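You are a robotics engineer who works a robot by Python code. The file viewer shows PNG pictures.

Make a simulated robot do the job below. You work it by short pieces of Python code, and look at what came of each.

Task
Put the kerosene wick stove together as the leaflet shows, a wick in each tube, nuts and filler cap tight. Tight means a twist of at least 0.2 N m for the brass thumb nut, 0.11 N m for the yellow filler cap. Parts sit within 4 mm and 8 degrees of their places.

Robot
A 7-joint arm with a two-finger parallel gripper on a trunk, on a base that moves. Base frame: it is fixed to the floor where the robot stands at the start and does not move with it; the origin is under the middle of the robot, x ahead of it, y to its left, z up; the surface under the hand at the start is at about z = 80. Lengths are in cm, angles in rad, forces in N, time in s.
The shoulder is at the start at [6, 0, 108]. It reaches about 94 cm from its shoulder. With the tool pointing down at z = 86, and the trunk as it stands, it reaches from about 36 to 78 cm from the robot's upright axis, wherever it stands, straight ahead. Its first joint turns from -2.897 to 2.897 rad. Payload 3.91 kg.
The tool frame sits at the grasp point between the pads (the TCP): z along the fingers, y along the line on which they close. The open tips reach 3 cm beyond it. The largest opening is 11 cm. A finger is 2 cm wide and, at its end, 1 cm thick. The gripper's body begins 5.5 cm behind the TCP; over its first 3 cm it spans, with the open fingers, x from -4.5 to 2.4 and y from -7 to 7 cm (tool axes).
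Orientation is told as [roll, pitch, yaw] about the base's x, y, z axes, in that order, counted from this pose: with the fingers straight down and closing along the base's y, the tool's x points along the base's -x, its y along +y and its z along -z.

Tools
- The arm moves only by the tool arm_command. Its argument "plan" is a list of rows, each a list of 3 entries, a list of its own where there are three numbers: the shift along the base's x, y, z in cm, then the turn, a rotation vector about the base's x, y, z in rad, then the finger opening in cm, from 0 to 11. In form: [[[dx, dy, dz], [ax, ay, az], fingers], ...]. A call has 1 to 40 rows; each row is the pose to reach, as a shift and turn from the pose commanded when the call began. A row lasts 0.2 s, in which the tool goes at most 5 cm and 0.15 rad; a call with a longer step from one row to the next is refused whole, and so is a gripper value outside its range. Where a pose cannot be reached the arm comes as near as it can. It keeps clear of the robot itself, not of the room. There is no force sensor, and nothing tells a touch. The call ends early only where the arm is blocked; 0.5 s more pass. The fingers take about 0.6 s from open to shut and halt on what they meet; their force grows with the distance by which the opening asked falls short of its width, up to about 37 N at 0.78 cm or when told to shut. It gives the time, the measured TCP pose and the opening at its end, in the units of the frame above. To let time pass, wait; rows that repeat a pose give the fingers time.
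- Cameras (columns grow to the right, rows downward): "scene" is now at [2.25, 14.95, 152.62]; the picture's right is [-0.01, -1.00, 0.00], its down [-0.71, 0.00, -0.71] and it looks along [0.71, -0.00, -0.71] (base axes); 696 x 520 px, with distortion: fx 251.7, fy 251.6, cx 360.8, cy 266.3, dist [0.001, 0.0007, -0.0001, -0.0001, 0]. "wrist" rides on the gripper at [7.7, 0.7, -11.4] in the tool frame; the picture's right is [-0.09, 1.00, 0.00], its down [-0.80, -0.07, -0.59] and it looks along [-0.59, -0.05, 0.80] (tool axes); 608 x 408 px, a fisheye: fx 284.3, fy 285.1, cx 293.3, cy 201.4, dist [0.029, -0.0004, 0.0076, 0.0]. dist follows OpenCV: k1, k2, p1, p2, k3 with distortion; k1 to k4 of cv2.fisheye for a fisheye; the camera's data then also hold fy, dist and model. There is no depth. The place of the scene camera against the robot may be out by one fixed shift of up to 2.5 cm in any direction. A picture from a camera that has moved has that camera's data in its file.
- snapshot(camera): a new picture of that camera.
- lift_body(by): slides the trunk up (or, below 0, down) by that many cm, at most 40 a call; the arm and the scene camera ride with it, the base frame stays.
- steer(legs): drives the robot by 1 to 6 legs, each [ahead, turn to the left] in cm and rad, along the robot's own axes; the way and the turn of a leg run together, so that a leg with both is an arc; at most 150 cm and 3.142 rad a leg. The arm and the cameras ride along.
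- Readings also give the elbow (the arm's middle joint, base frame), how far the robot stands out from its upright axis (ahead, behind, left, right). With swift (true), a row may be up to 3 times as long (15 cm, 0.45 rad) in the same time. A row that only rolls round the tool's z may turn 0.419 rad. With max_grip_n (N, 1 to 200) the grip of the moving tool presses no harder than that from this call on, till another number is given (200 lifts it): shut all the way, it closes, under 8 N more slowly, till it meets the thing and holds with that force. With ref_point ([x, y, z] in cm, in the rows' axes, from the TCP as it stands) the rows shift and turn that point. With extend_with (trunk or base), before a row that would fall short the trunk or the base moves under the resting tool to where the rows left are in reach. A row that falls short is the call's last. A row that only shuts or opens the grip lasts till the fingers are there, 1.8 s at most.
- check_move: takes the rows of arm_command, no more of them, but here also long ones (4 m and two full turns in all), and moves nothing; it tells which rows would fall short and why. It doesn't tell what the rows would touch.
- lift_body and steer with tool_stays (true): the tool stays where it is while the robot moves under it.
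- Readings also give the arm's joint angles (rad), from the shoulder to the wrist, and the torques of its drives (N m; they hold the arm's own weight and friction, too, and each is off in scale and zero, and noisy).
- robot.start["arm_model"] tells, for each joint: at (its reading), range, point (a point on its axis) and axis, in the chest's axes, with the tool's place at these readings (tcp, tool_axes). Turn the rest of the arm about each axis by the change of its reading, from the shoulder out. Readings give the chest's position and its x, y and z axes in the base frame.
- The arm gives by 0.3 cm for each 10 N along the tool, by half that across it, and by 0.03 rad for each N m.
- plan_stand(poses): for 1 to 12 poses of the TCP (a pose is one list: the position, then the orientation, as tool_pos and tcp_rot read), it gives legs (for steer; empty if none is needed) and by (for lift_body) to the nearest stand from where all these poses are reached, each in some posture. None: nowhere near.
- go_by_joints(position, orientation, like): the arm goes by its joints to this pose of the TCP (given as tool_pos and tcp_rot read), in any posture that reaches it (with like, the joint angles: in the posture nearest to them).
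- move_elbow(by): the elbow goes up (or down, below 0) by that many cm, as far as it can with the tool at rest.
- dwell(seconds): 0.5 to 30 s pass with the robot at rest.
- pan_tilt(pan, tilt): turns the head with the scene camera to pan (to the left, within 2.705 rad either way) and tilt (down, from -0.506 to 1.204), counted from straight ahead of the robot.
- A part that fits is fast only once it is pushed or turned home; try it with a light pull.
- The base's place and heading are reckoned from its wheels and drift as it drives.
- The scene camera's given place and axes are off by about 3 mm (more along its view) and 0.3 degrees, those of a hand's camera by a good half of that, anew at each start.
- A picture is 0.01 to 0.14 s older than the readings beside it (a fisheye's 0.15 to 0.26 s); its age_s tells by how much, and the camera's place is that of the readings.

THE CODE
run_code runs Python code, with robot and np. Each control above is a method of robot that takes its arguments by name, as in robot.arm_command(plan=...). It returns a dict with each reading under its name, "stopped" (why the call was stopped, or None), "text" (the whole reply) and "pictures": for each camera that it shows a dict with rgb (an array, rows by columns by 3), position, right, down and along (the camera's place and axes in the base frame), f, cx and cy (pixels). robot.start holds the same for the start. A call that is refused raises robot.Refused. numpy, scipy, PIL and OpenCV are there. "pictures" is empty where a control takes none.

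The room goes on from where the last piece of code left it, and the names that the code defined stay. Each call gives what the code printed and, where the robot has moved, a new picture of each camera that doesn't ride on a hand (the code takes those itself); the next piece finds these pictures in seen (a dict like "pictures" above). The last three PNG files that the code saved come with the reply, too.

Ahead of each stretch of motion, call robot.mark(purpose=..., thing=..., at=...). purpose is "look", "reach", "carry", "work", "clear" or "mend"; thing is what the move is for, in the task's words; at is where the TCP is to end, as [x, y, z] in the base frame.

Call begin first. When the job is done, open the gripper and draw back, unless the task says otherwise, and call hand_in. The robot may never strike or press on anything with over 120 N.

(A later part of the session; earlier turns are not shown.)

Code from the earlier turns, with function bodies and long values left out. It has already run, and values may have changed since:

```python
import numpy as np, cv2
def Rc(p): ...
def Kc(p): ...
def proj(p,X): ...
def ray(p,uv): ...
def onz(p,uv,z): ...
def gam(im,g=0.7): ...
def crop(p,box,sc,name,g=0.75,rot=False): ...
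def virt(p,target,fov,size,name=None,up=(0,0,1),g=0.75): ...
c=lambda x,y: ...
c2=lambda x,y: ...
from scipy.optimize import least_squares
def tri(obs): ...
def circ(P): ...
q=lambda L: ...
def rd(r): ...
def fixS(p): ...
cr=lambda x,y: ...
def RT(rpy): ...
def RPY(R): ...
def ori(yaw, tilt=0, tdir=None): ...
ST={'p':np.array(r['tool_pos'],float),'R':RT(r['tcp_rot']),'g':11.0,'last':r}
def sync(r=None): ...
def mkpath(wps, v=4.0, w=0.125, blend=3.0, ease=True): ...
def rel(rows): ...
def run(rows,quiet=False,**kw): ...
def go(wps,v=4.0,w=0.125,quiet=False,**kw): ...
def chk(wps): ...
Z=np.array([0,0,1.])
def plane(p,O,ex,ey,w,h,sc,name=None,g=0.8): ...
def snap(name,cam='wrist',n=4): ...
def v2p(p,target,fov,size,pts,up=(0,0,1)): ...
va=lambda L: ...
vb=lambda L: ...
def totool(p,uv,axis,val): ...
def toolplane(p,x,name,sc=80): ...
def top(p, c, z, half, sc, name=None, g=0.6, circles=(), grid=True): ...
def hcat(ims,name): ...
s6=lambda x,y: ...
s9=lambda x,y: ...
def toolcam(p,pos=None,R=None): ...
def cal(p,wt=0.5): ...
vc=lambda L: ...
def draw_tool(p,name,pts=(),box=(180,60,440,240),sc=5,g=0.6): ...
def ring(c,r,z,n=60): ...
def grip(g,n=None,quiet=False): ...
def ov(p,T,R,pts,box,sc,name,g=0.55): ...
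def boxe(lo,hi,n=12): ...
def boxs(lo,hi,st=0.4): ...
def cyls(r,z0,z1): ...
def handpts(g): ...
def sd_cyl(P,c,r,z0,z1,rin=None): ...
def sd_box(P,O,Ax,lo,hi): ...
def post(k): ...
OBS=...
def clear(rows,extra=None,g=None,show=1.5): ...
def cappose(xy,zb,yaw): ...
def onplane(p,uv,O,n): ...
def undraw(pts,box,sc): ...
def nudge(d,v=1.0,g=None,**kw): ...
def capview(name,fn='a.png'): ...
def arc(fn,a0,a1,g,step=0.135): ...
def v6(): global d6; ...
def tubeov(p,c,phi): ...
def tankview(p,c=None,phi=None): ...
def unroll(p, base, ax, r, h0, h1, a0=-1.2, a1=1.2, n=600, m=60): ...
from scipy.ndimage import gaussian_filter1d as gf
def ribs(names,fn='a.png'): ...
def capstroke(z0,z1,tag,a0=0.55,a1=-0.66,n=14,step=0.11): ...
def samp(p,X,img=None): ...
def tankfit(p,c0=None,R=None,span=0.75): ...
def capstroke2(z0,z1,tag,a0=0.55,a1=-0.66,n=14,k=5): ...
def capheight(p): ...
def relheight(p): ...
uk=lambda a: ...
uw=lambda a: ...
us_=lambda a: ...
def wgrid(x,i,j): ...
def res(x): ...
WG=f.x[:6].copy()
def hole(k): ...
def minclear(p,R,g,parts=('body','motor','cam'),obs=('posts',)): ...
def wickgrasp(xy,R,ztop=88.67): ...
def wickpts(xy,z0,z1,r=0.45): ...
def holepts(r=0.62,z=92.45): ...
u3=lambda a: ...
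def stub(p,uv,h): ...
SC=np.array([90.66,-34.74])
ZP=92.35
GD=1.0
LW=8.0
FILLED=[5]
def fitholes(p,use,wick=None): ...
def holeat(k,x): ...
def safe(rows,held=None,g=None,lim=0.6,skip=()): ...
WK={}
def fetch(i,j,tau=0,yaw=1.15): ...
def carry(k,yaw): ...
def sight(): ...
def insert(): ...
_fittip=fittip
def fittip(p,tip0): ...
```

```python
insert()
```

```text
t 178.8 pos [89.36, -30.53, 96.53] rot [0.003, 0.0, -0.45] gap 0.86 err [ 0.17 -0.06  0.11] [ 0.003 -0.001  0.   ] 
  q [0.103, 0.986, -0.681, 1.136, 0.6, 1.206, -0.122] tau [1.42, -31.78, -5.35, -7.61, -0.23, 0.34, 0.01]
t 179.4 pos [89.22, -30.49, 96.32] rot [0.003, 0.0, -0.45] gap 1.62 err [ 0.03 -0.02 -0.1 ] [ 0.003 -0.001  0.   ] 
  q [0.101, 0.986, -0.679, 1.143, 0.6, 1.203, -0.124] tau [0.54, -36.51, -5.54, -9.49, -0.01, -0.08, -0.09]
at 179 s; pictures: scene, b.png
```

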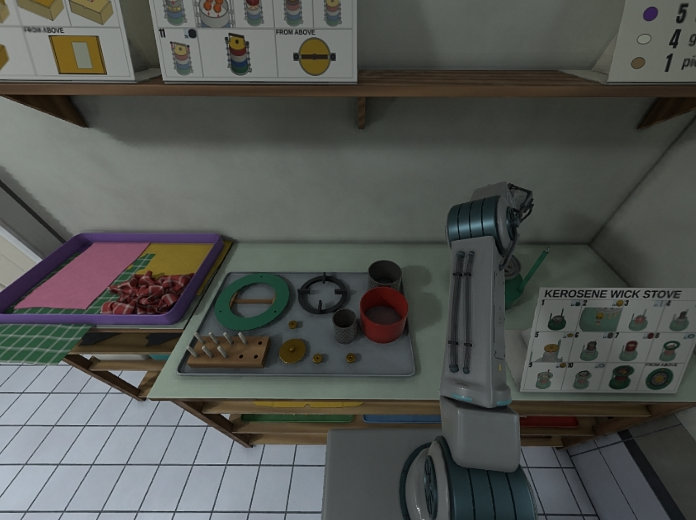

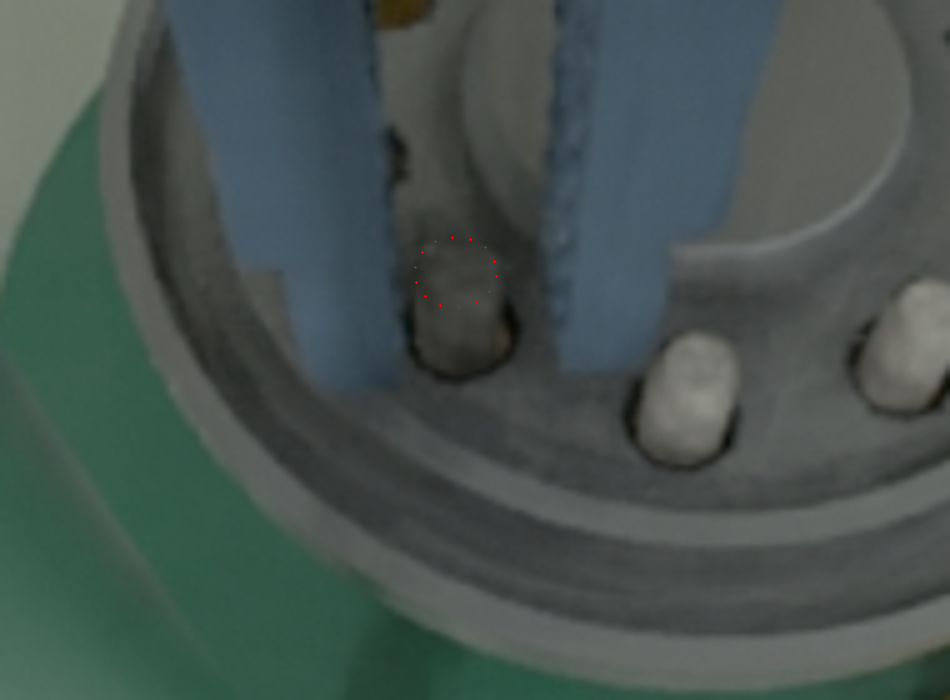

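```python
def insert():
    d=WK['d'].copy();dt=WK['dtop'];p0=ST['p'].copy();R=ST['R'];dz=d[2]-(LW-GD-1.1)
    d[:2]*=0.85;dm=0.35*(WK['d']+dt)
    go([(p0+[d[0],d[1],d[2]+0.7],R),(p0+[d[0],d[1],d[2]-1.2],R),(p0+[dm[0],dm[1],dz],R)],v=[1.2,0.9,1.8])
    robot.mark(purpose='clear',thing='wick',at=[float(x) for x in ST['p']+[0,0,5]])
    grip(1.7);FILLED.append(WK['k']);p=cal(snap('I%d'%WK['k']))
    draw_tool(p,'b.png',[(ring(hole(WK['k']),0.45,94.0,14),'red')],box=(200,80,390,220),sc=5)
fetch(1,1);carry(2,0.0);
```

```text
clearance (1.38, ('finger', 'posts', 3)) 26 rows
gap 0.93 tip in tool [-0.022  0.    10.034]
clearance (1.35, ('held', 'burner', 22)) 23 rows
t 191.7 pos [92.22, -30.17, 104.7] rot [-0.002, 0.002, -0.003] gap 0.93 err [0.08 0.22 0.02] [-0.002  0.002 -0.003] 
  q [0.188, 0.991, -0.625, 0.817, 0.513, 1.452, -0.438] tau [-0.04, -38.83, -4.3, -11.25, 0.11, -0.01, -0.06]
tip dev [-0.095  0.059] w 1.02 holes [ 0.073 -0.032 -0.039 -0.003  0.666] 200 [0, 1, 2, 6, 7, 8, 9] move [ 0.16  -0.282 -2.409]
at 192 s; pictures: scene, a.png
```

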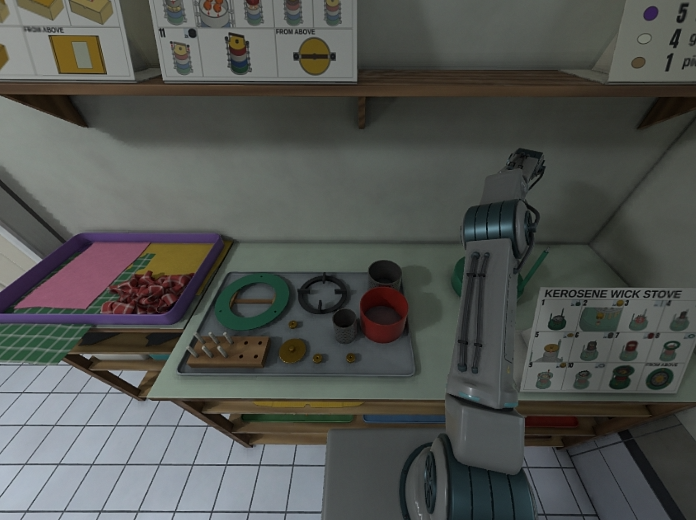

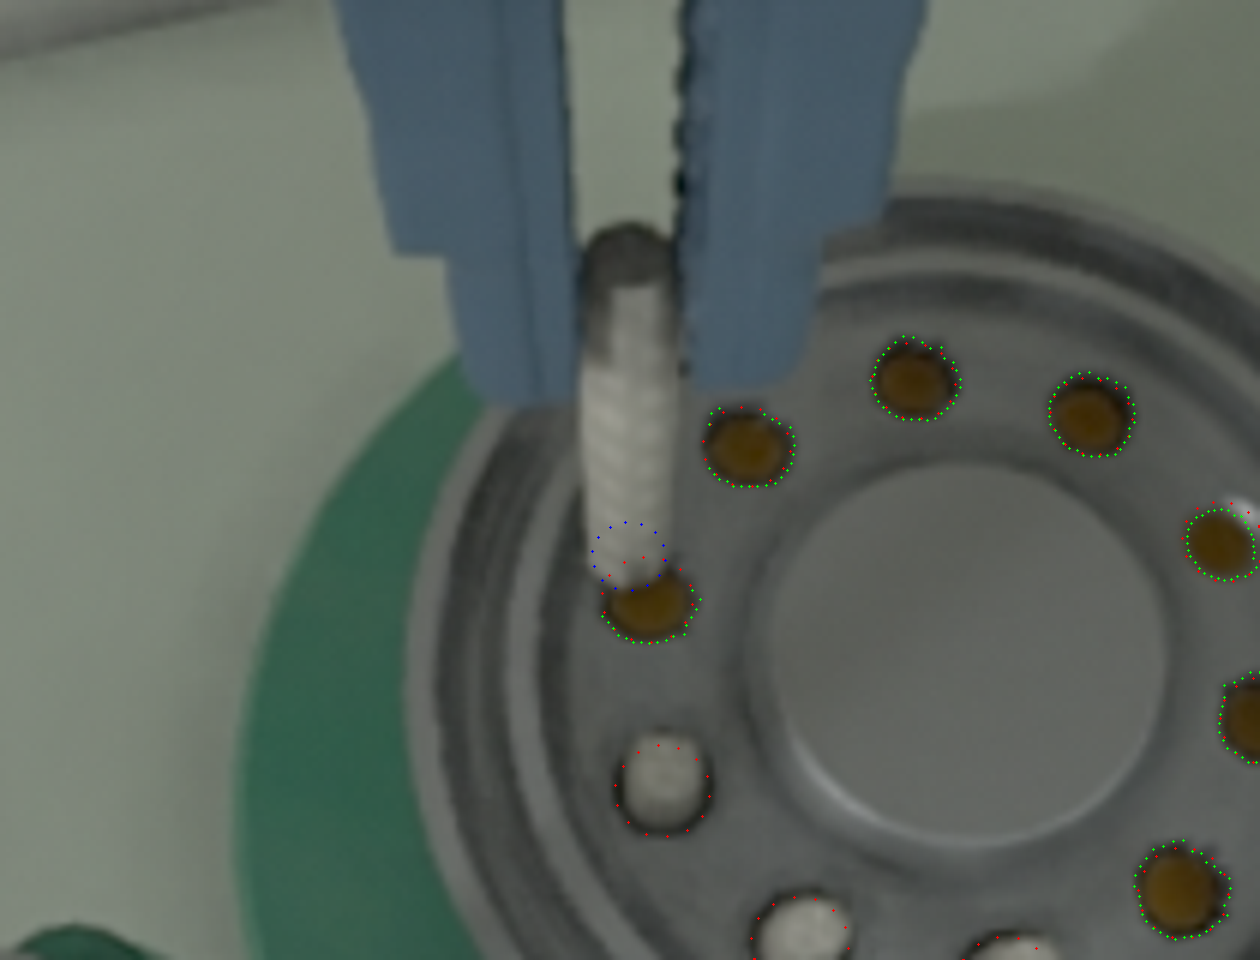

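```python
insert()
```

```text
t 193.7 pos [92.41, -30.65, 96.45] rot [0.0, 0.001, -0.002] gap 0.93 err [ 0.19 -0.08  0.07] [ 0.     0.001 -0.002] 
  q [0.182, 1.052, -0.585, 0.939, 0.525, 1.274, -0.475] tau [1.13, -38.79, -5.77, -10.11, -0.25, -0.04, -0.01]
t 194.2 pos [92.31, -30.71, 96.42] rot [0.0, 0.001, -0.002] gap 1.73 err [ 0.09 -0.14  0.04] [ 0.     0.001 -0.002] 
  q [0.182, 1.052, -0.585, 0.944, 0.525, 1.271, -0.476] tau [0.46, -38.06, -4.93, -11.48, -0.02, 0.09, -0.03]
at 194 s; pictures: scene, b.png
```

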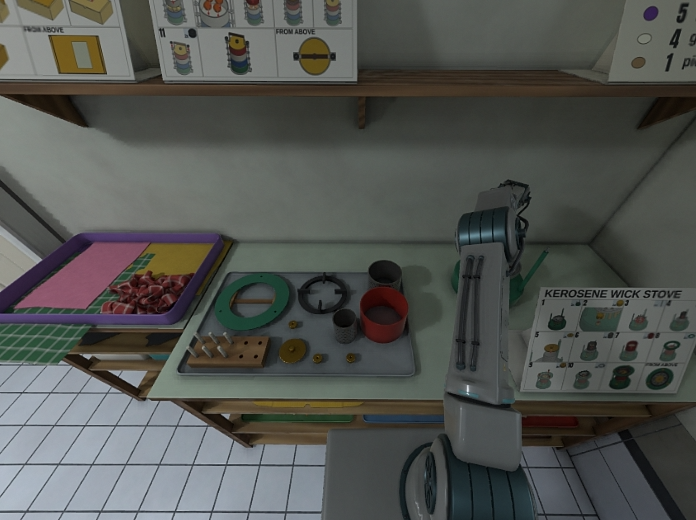

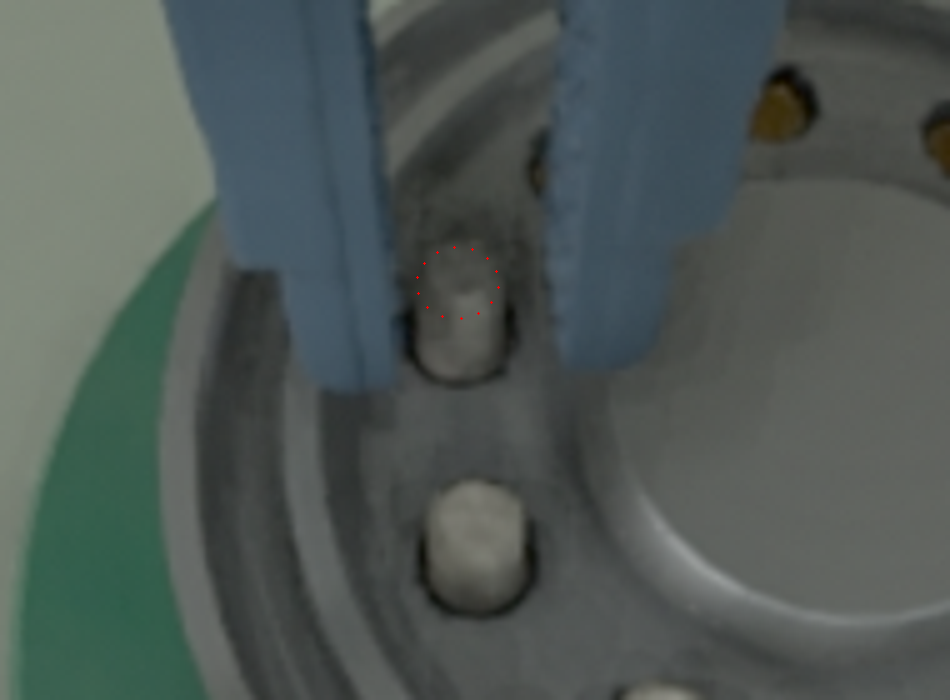

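```python
def insert():
    d=WK['d'].copy();dt=WK['dtop'];p0=ST['p'].copy();R=ST['R'];dz=d[2]-(LW-GD-1.1)
    m=(d-dt)+0.35*dt;m2=0.7*(d-dt)+0.25*dt
    go([(p0+[m[0],m[1],d[2]+0.7],R),(p0+[m[0],m[1],d[2]-1.2],R),(p0+[m2[0],m2[1],dz],R)],v=[1.0,0.9,1.8])
    robot.mark(purpose='clear',thing='wick',at=[float(x) for x in ST['p']+[0,0,5]])
    grip(1.7);FILLED.append(WK['k']);p=cal(snap('I%d'%WK['k']))
    draw_tool(p,'b.png',[(ring(hole(WK['k']),0.45,94.0,14),'red')],box=(200,80,390,220),sc=5)
def fetch(i,j,tau=0,yaw=1.15):
    w=wgrid(WG,i,j);R=ori(yaw,np.radians(tau));pg=wickgrasp(w[:2],R)
    p0=ST['p'];up=np.r_[p0[:2],101.3]
    rows=mkpath([(up,ST['R'],1.7),([78,-30.5,102.5],ori(0.0,np.radians(tau)/2),2.0),(pg+[4,-10,9],ori(yaw-0.15,np.radians(tau)),2.2),(pg+[0,0,2.8],R),(pg,R)],v=[2.5,4,4.6,3.8,1.6])
    safe(rows,skip=[('finger','burner')])
    robot.mark(purpose='reach',thing='wick',at=[float(x) for x in pg])
    run(rows,quiet=True);o=grip(0,10,quiet=True);p=cal(snap('G%d%d'%(i,j)))
    T=(p['T']+ST['p'])/2
    WK.update(tip=R.T@(np.r_[w[:2],88.67-LW]-T)*[1,0,1],ax=R.T@Z,pick=p,tau=tau,w=w)
    print('gap',o['finger_gap'],'tip in tool',WK['tip'])
fetch(0,2);carry(6,0.75);
```

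```text
clearance (2.14, ('finger', 'posts', 3)) 28 rows
gap 0.86 tip in tool [ 0.099  0.    10.   ]
clearance (1.35, ('held', 'burner', 22)) 23 rows
t 207.1 pos [86.88, -37.26, 104.67] rot [0.006, 0.001, 0.75] gap 0.86 err [-0.08  0.05  0.02] [ 0.004  0.005 -0.   ] 
  q [0.283, 0.867, -0.552, 1.047, 0.422, 1.335, -1.33] tau [0.01, -36.39, -4.55, -11.52, 0.09, -0.04, -0.04]
tip dev [0.065 0.078] w 1.0 holes [-0.002 -0.111  0.003 -0.001  0.648] 130 [1, 6, 7, 8, 9] move [ 0.083 -0.339 -2.294]
at 207 s; pictures: scene, a.png
```

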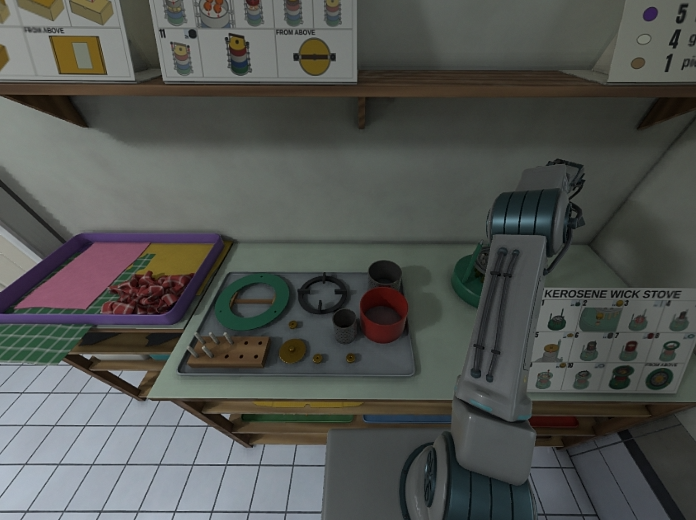

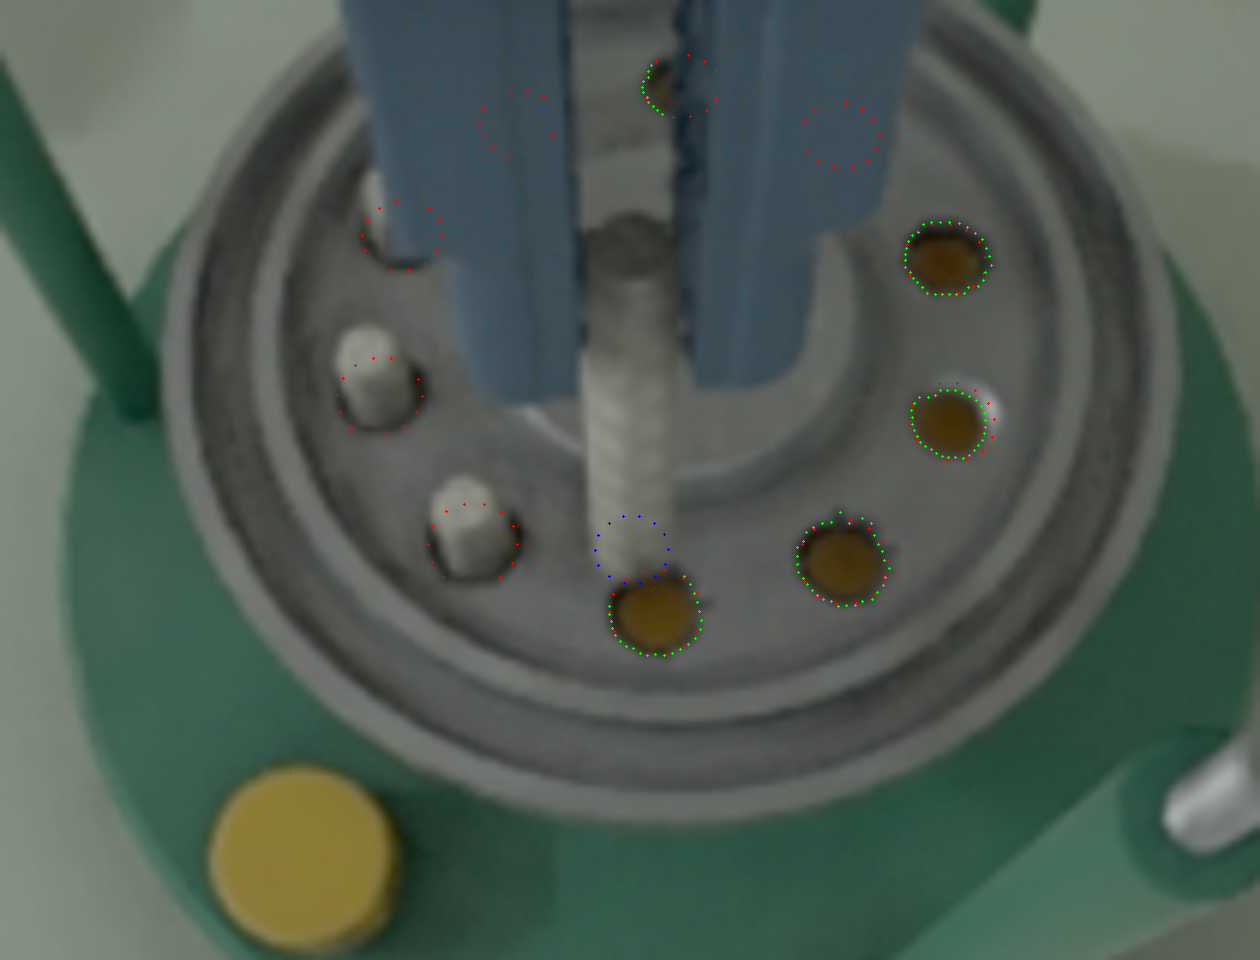

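```python
def closer():
    d=WK['d'];dt=WK['dtop'];m=(d-dt)+0.5*dt
    go([(ST['p']+[m[0],m[1],d[2]+0.9],None)],v=1.0);sight()
def insert2(f=0.85):
    d=WK['d'].copy();dt=WK['dtop'];p0=ST['p'].copy();R=ST['R'];dz=d[2]-(LW-GD-1.1);m=f*d;m2=0.5*f*(d+dt)
    go([(p0+[m[0],m[1],d[2]+0.4],R),(p0+[m[0],m[1],d[2]-1.2],R),(p0+[m2[0],m2[1],dz],R)],v=[0.6,0.9,1.8])
    robot.mark(purpose='clear',thing='wick',at=[float(x) for x in ST['p']+[0,0,5]])
    grip(1.7);FILLED.append(WK['k']);p=cal(snap('I%d'%WK['k']))
    draw_tool(p,'b.png',[(ring(hole(WK['k']),0.45,94.0,14),'red')],box=(200,80,390,220),sc=5)
closer()
if np.linalg.norm(WK['d'][:2])<0.25: insert2()
```

```text
t 207.9 pos [87.0, -37.54, 103.23] rot [0.003, 0.002, 0.748] gap 0.86 err [ 0.03 -0.02 -0.03] [ 0.001  0.004 -0.002] 
  q [0.286, 0.88, -0.545, 1.063, 0.426, 1.304, -1.333] tau [0.01, -36.4, -4.03, -11.12, 0.06, -0.06, -0.08]
tip dev [-0.297 -0.174] w 0.94 holes [-0.058 -0.124 -0.027 -0.001  0.65 ] 105 [1, 7, 8, 9] move [ 0.246  0.204 -0.889]
at 208 s; pictures: scene, a.png
```

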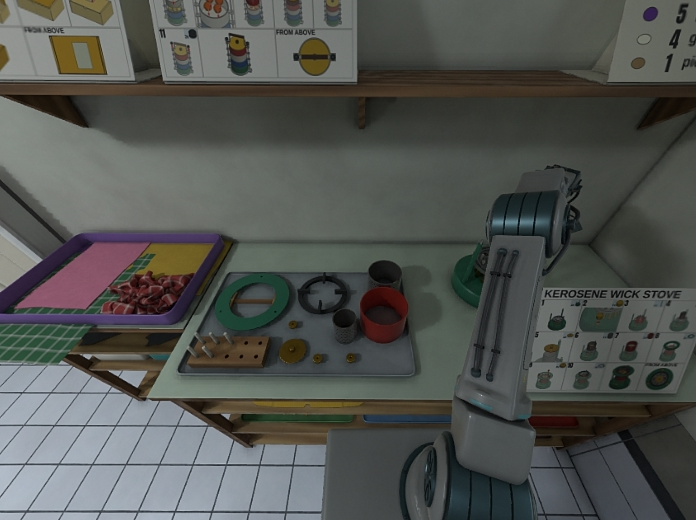

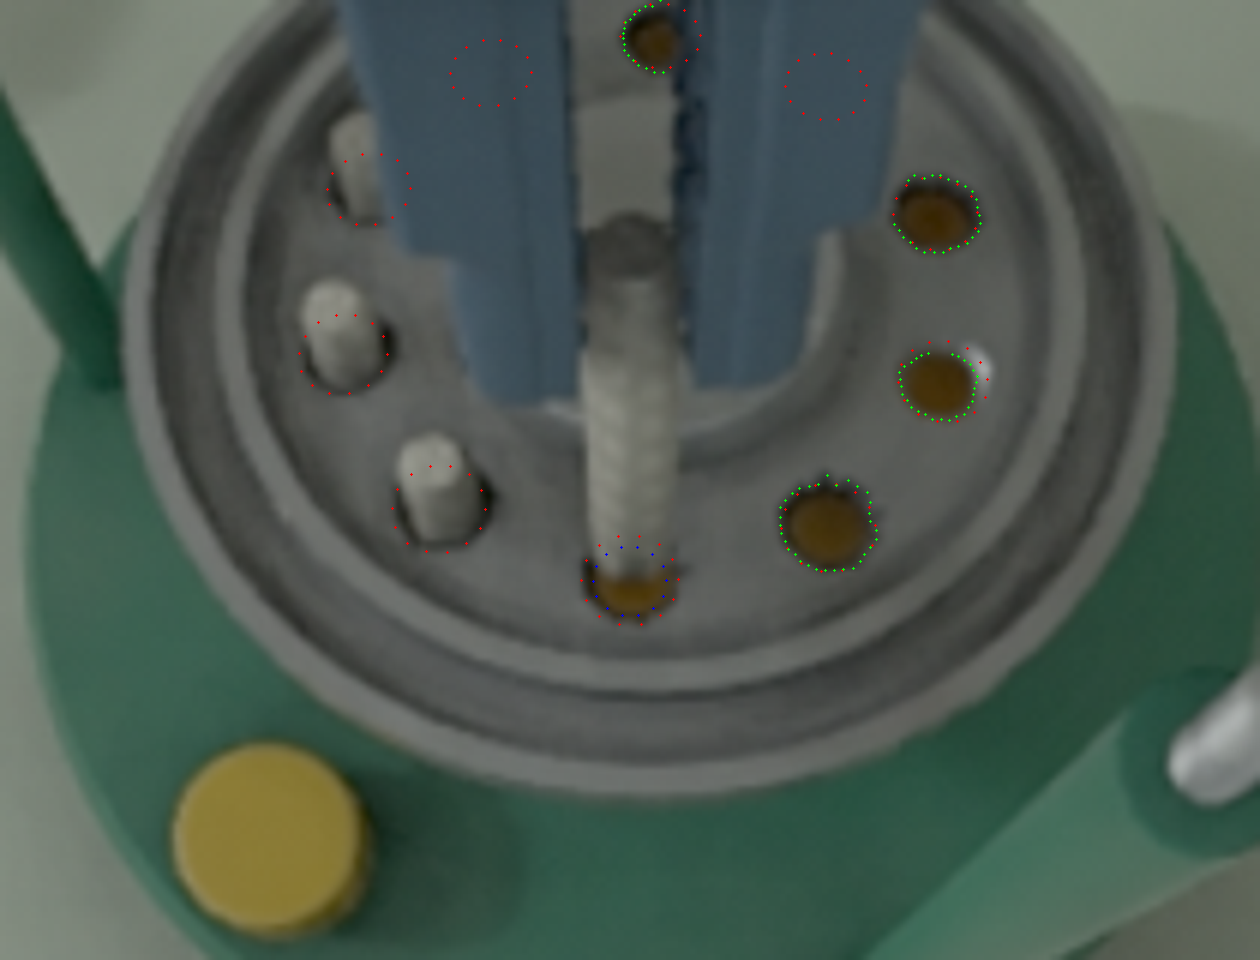

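```python
def closer():
    d=WK['d'];dt=WK['dtop'];dev=dt-d;m=(d-dt)+0.5*dt
    go([(ST['p']+[m[0],m[1],d[2]+0.9],None)],v=1.0);sight();WK['d']=WK['dtop']-dev;print('move',WK['d'])
WK['d']=WK['dtop']-np.array([0.065,0.078,0]);print(WK['d']);insert2(0.7)
```

```text
[-0.116 -0.048 -0.889]
t 209.6 pos [86.93, -37.54, 96.5] rot [0.001, 0.002, 0.751] gap 0.86 err [ 0.02 -0.02  0.03] [-0.001  0.002  0.001] 
  q [0.291, 0.942, -0.508, 1.141, 0.442, 1.164, -1.354] tau [1.4, -35.94, -4.93, -9.79, -0.16, 0.11, -0.11]
t 210.2 pos [86.87, -37.74, 96.35] rot [0.002, 0.001, 0.749] gap 1.68 err [-0.04 -0.22 -0.12] [ 0.001  0.002 -0.001] 
  q [0.293, 0.942, -0.508, 1.143, 0.442, 1.162, -1.356] tau [0.2, -36.78, -4.59, -11.5, 0.05, 0.06, -0.06]
at 210 s; pictures: scene, b.png
```

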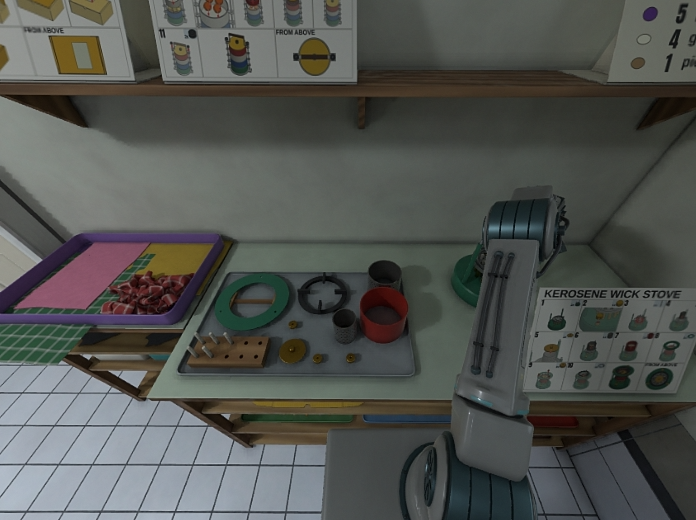

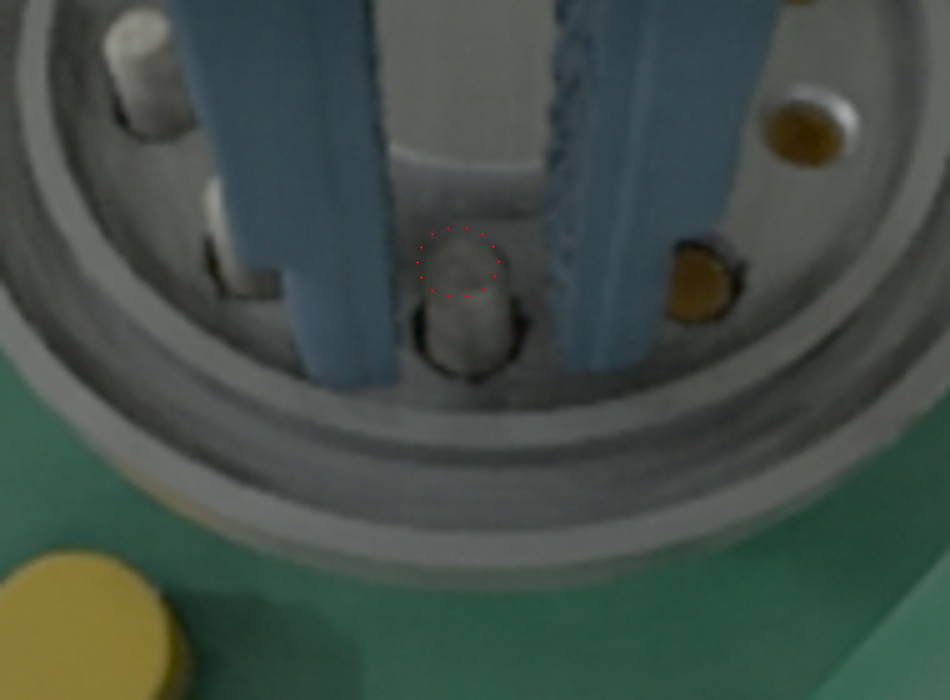

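```python
fetch(1,2);carry(7,0.45);
```

```text
clearance (2.48, ('body', 'posts', 0)) 30 rows
gap 0.87 tip in tool [ 0.046 -0.     9.987]
clearance (1.35, ('held', 'burner', 23)) 24 rows
t 223.9 pos [89.22, -39.29, 104.71] rot [0.004, 0.006, 0.452] gap 0.87 err [ 0.02 -0.22  0.07] [0.001 0.007 0.002] 
  q [0.328, 0.986, -0.618, 0.827, 0.506, 1.45, -1.035] tau [0.03, -38.53, -4.48, -11.07, 0.11, -0.04, -0.11]
tip dev [-0.059 -0.013] w 1.02 holes [ 0.128 -0.104 -0.002 -0.     0.645] 44 [1, 7, 8] move [ 0.224  0.023 -2.395]
at 224 s; pictures: scene, a.png
```

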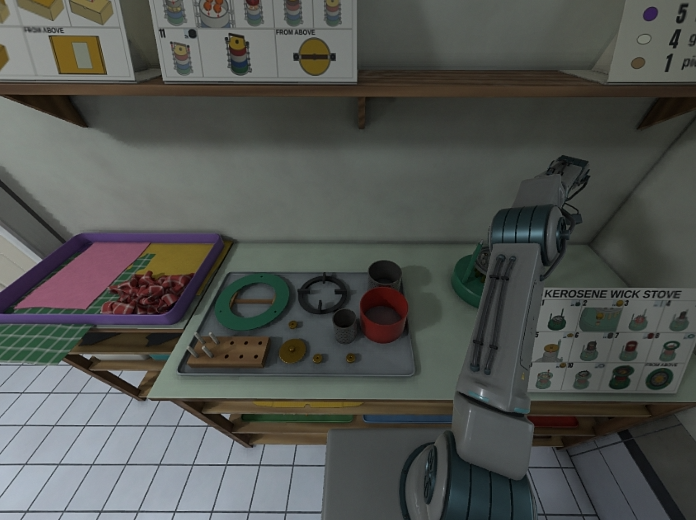

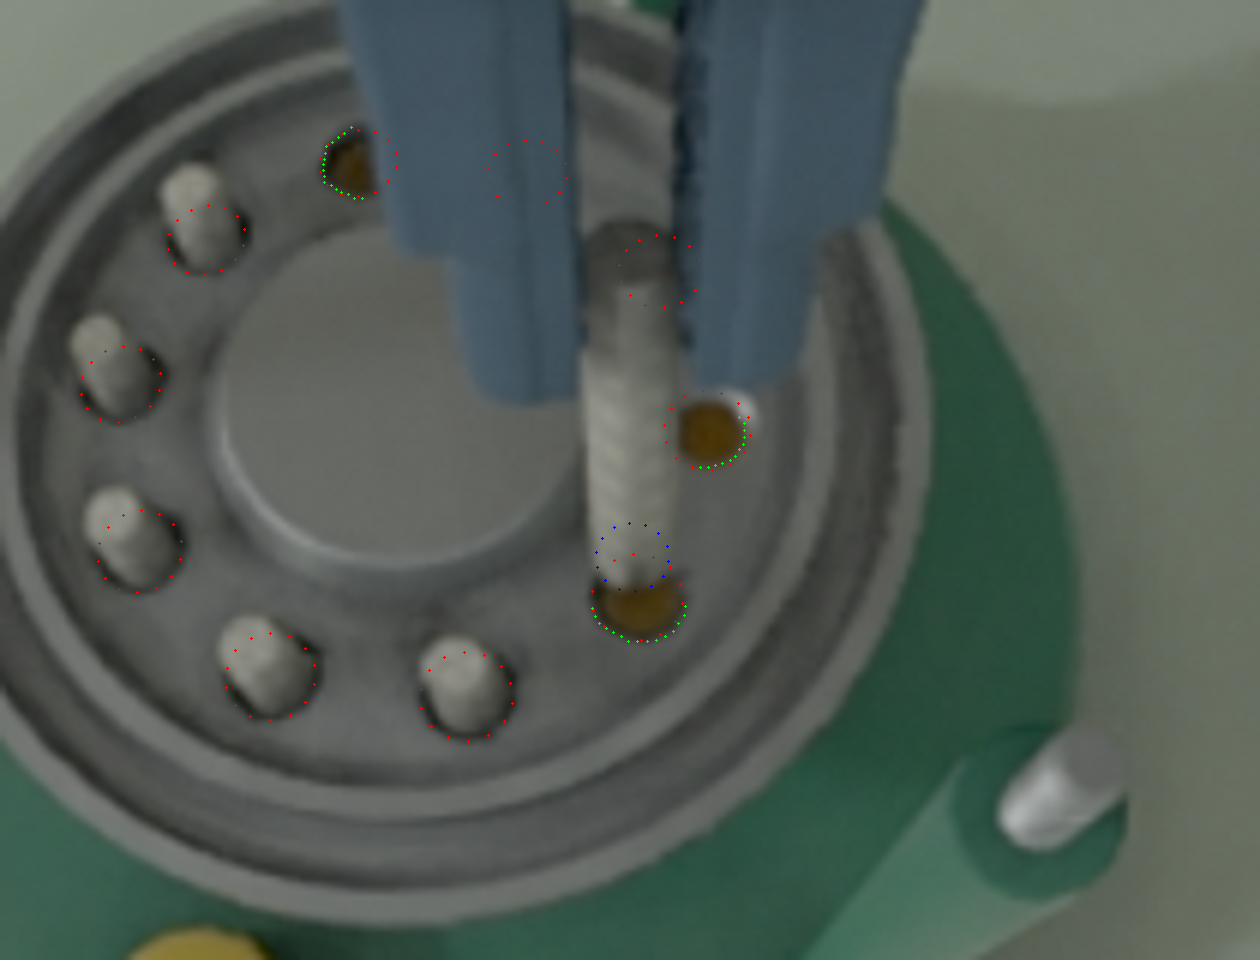

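```python
insert()
```

```text
t 225.7 pos [89.41, -39.14, 96.21] rot [0.002, 0.006, 0.452] gap 0.87 err [ 0.13 -0.08 -0.13] [-0.001  0.006  0.002] 
  q [0.298, 1.058, -0.614, 0.953, 0.552, 1.276, -1.075] tau [0.06, -40.16, -5.03, -10.66, -0.03, 0.0, -0.02]
t 226.3 pos [89.43, -39.12, 96.23] rot [0.002, 0.004, 0.452] gap 1.68 err [ 0.15 -0.06 -0.11] [0.    0.004 0.002] 
  q [0.3, 1.058, -0.613, 0.951, 0.552, 1.276, -1.075] tau [0.58, -38.3, -5.09, -10.75, 0.0, -0.01, -0.03]
at 226 s; pictures: scene, b.png
```

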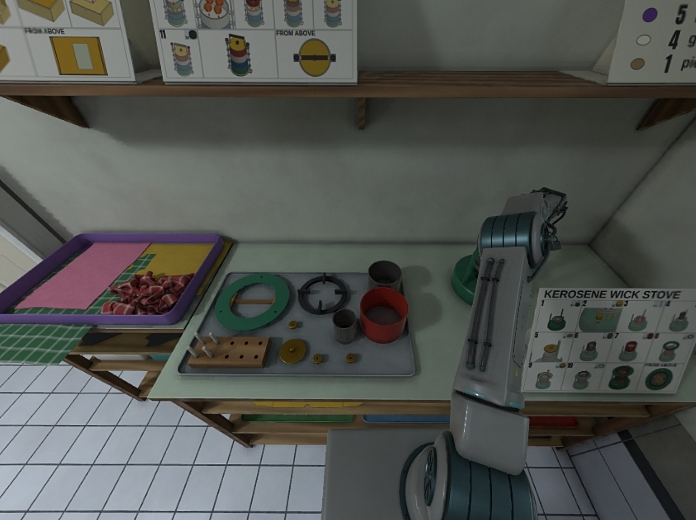

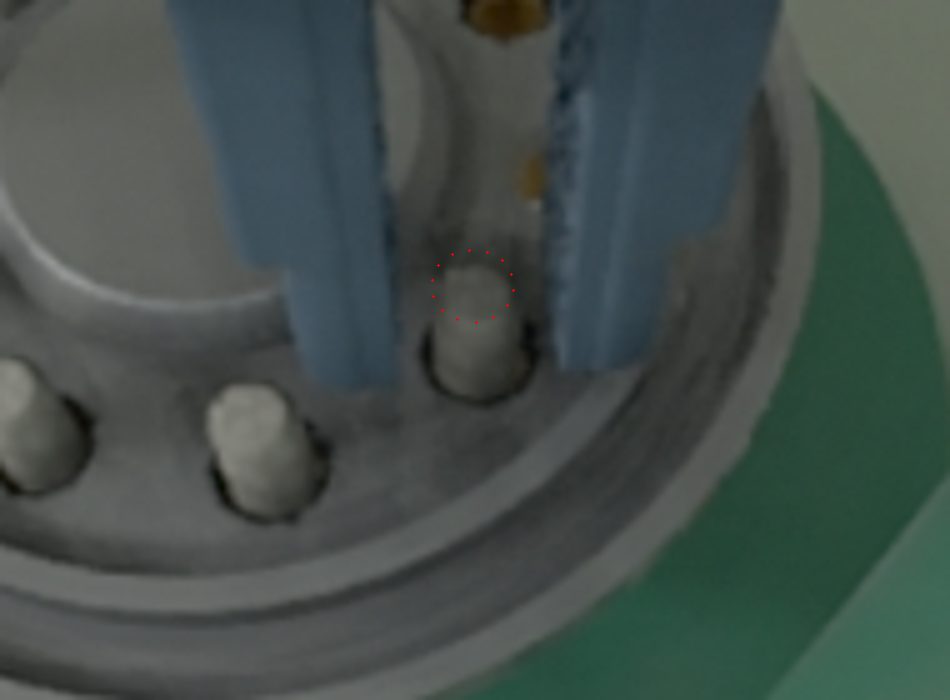

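```python
def insert():
    d=WK['d'].copy();dt=WK['dtop'];p0=ST['p'].copy();R=ST['R'];dz=d[2]-(LW-GD-1.15)+1.1*np.sin(np.radians(WK['tau']))
    m=(d-dt)+0.35*dt;m2=0.7*(d-dt)+0.25*dt
    go([(p0+[m[0],m[1],d[2]+0.7],R),(p0+[m[0],m[1],d[2]-1.2],R),(p0+[m2[0],m2[1],dz],R)],v=[1.0,0.9,1.8])
    robot.mark(purpose='clear',thing='wick',at=[float(x) for x in ST['p']+[0,0,5]])
    grip(1.7);FILLED.append(WK['k']);p=cal(snap('I%d'%WK['k']))
    draw_tool(p,'b.png',[(ring(hole(WK['k']),0.45,94.0,14),'red')],box=(200,80,390,220),sc=5)
fetch(0,3,8);carry(8,0.05);
```

```text
clearance (2.54, ('body', 'posts', 3)) 29 rows
gap 0.9 tip in tool [1.002 0.    9.883]
clearance (1.28, ('held', 'burner', 25)) 26 rows
t 239.8 pos [91.49, -39.18, 104.47] rot [0.001, -0.139, 0.046] gap 0.87 err [-0.13 -0.02 -0.11] [ 0.001  0.001 -0.004] 
  q [0.286, 0.979, -0.695, 0.895, 0.656, 1.314, -0.689] tau [0.01, -38.42, -5.06, -10.88, 0.16, -0.11, -0.09]
tip dev [0.161 0.037] w 1.04 holes [ 0.127 -0.186 -0.038  0.     0.652] 107 [0, 1, 8, 9] move [ 0.136 -0.303 -2.106]
at 240 s; pictures: scene, a.png
```

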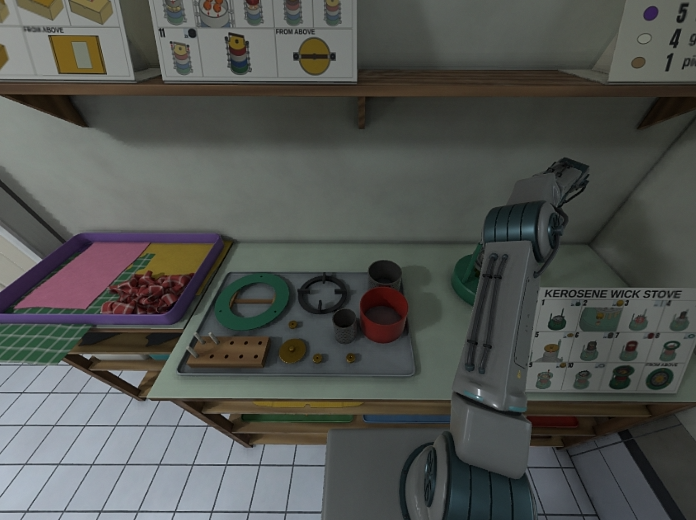

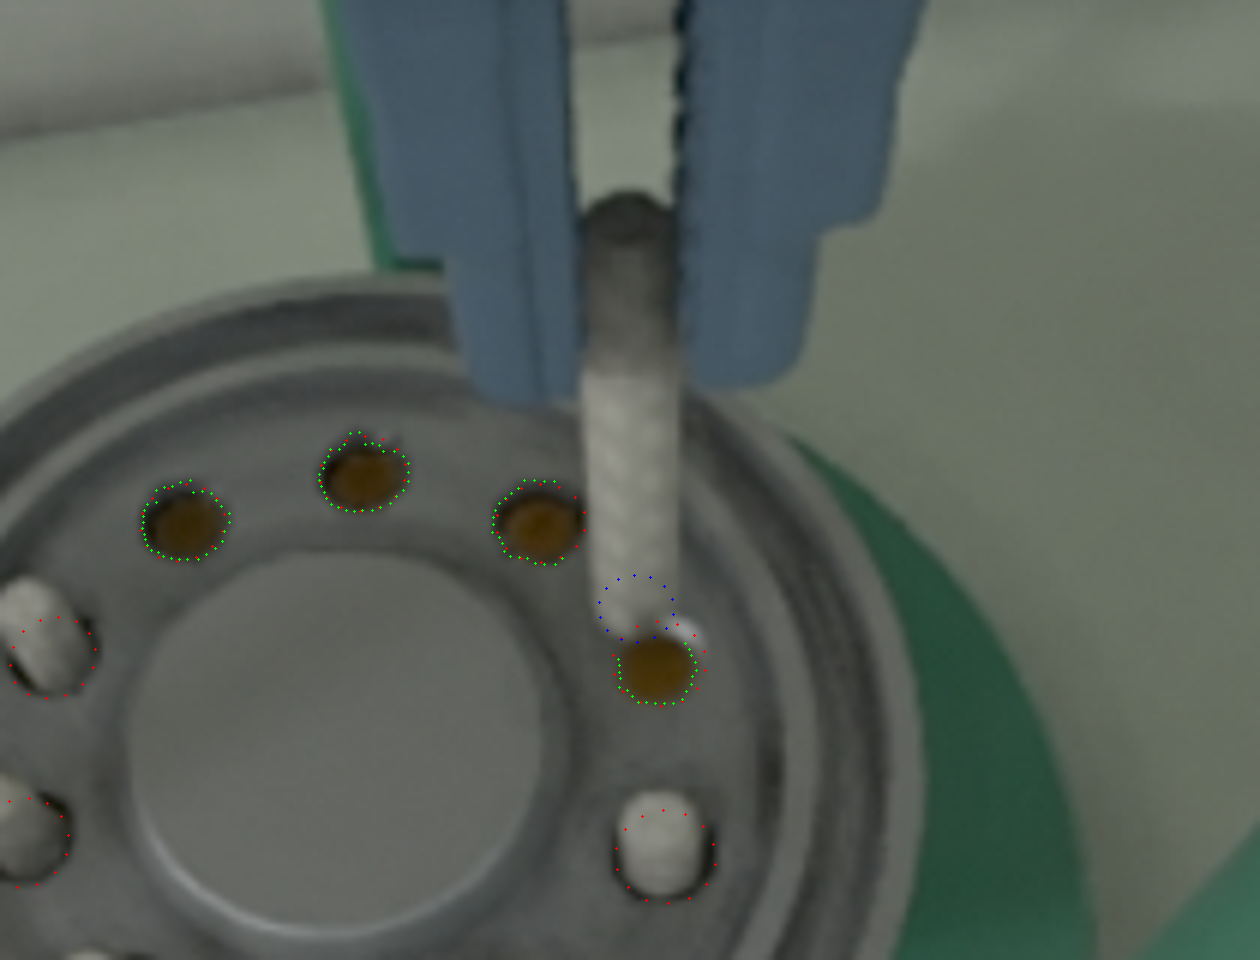

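```python
def insert2(f=0.8):
    d=WK['d'].copy();dt=WK['dtop'];p0=ST['p'].copy();R=ST['R'];dz=d[2]-(LW-GD-1.15)+1.1*np.sin(np.radians(WK['tau']));m=f*d;m2=0.5*f*(d+dt)
    go([(p0+[m[0],m[1],d[2]+0.4],R),(p0+[m[0],m[1],d[2]-1.2],R),(p0+[m2[0],m2[1],dz],R)],v=[0.6,0.9,1.8])
    robot.mark(purpose='clear',thing='wick',at=[float(x) for x in ST['p']+[0,0,5]])
    grip(1.7);FILLED.append(WK['k']);p=cal(snap('I%d'%WK['k']))
    draw_tool(p,'b.png',[(ring(hole(WK['k']),0.45,94.0,14),'red')],box=(200,80,390,220),sc=5)
closer()
if np.linalg.norm(WK['d'][:2])<0.25: insert2()
```

```text
t 240.7 pos [91.69, -39.41, 103.34] rot [-0.002, -0.142, 0.047] gap 0.87 err [ 0.08 -0.08 -0.03] [-0.002 -0.002 -0.003] 
  q [0.29, 0.99, -0.688, 0.904, 0.66, 1.292, -0.698] tau [0.71, -37.29, -5.1, -11.17, 0.21, -0.04, -0.03]
tip dev [0.161 0.036] w 1.04 holes [ 0.033 -0.155 -0.015  0.001  0.664] 107 [0, 1, 8, 9] move [-0.128 -0.017 -1.113]
move [-0.128 -0.017 -1.113]
t 242.9 pos [91.73, -39.37, 96.61] rot [0.002, -0.141, 0.047] gap 0.87 err [ 0.16 -0.04  0.05] [ 0.002 -0.001 -0.003] 
  q [0.276, 1.054, -0.681, 0.988, 0.709, 1.169, -0.747] tau [2.09, -38.15, -6.79, -9.34, -0.27, -0.25, -0.07]
t 244.2 pos [91.7, -39.46, 96.57] rot [0.002, -0.141, 0.047] gap 1.68 err [ 0.13 -0.13  0.01] [ 0.002 -0.001 -0.003] 
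  q [0.276, 1.054, -0.679, 0.988, 0.709, 1.169, -0.747] tau [0.48, -37.88, -5.61, -10.56, 0.09, -0.05, -0.04]
at 244 s; pictures: scene, a.png, b.png
```

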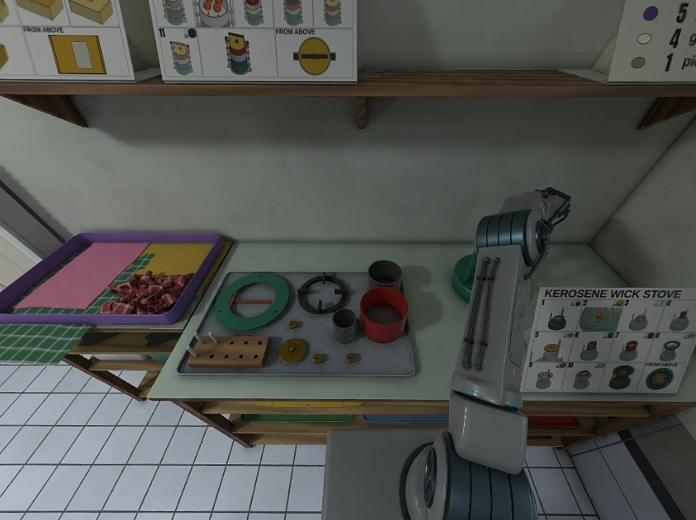

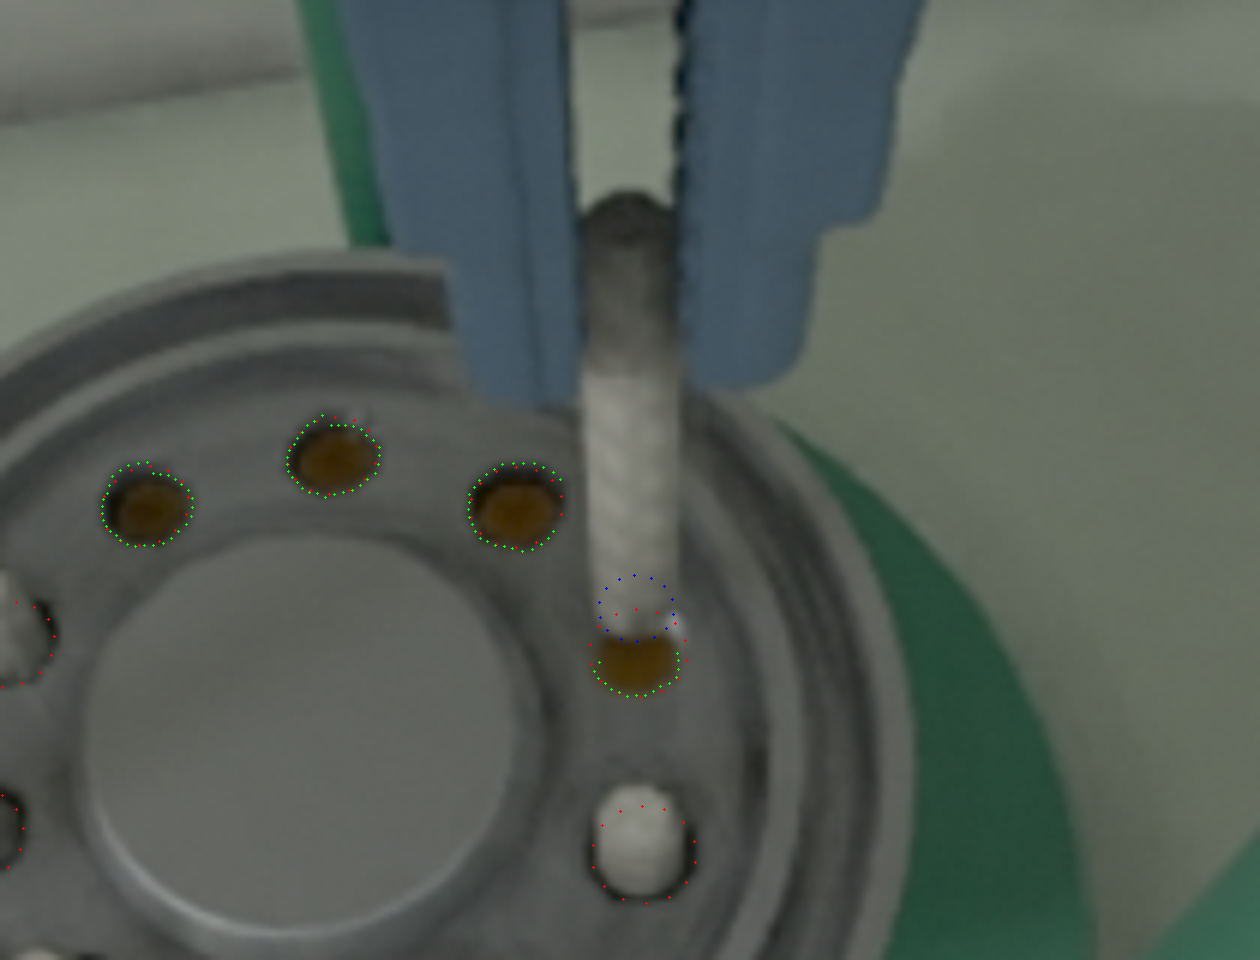

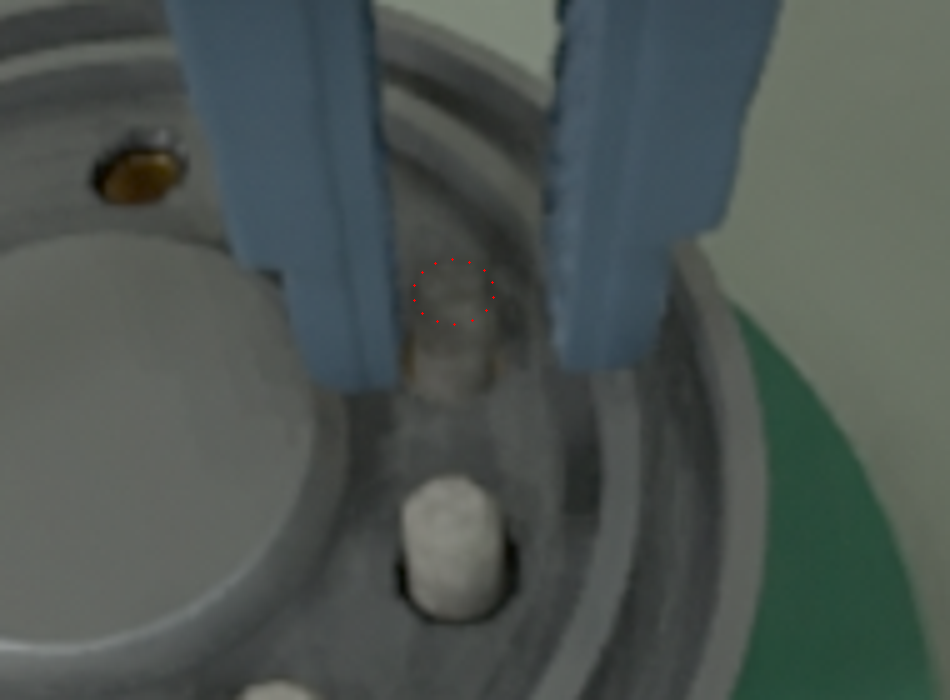

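```python
fetch(1,3,12);carry(9,-0.05);
```

```text
clearance (2.38, ('body', 'posts', 2)) 29 rows
gap 0.87 tip in tool [1.476 0.    9.815]
clearance (1.25, ('held', 'burner', 25)) 26 rows
t 258.1 pos [93.77, -37.45, 104.46] rot [0.002, -0.209, -0.048] gap 0.87 err [ 0.03  0.03 -0.1 ] [0.002 0.    0.002] 
  q [0.25, 0.993, -0.73, 0.885, 0.716, 1.258, -0.586] tau [-0.01, -38.89, -5.13, -11.03, 0.25, -0.17, -0.07]
tip dev [0. 0.] w 1.04 holes [ 0.363 -0.079 -0.001 -0.001  0.666] 83 [0, 1, 9] move [ 0.347 -0.116 -2.22 ]
at 258 s; pictures: scene, a.png
```

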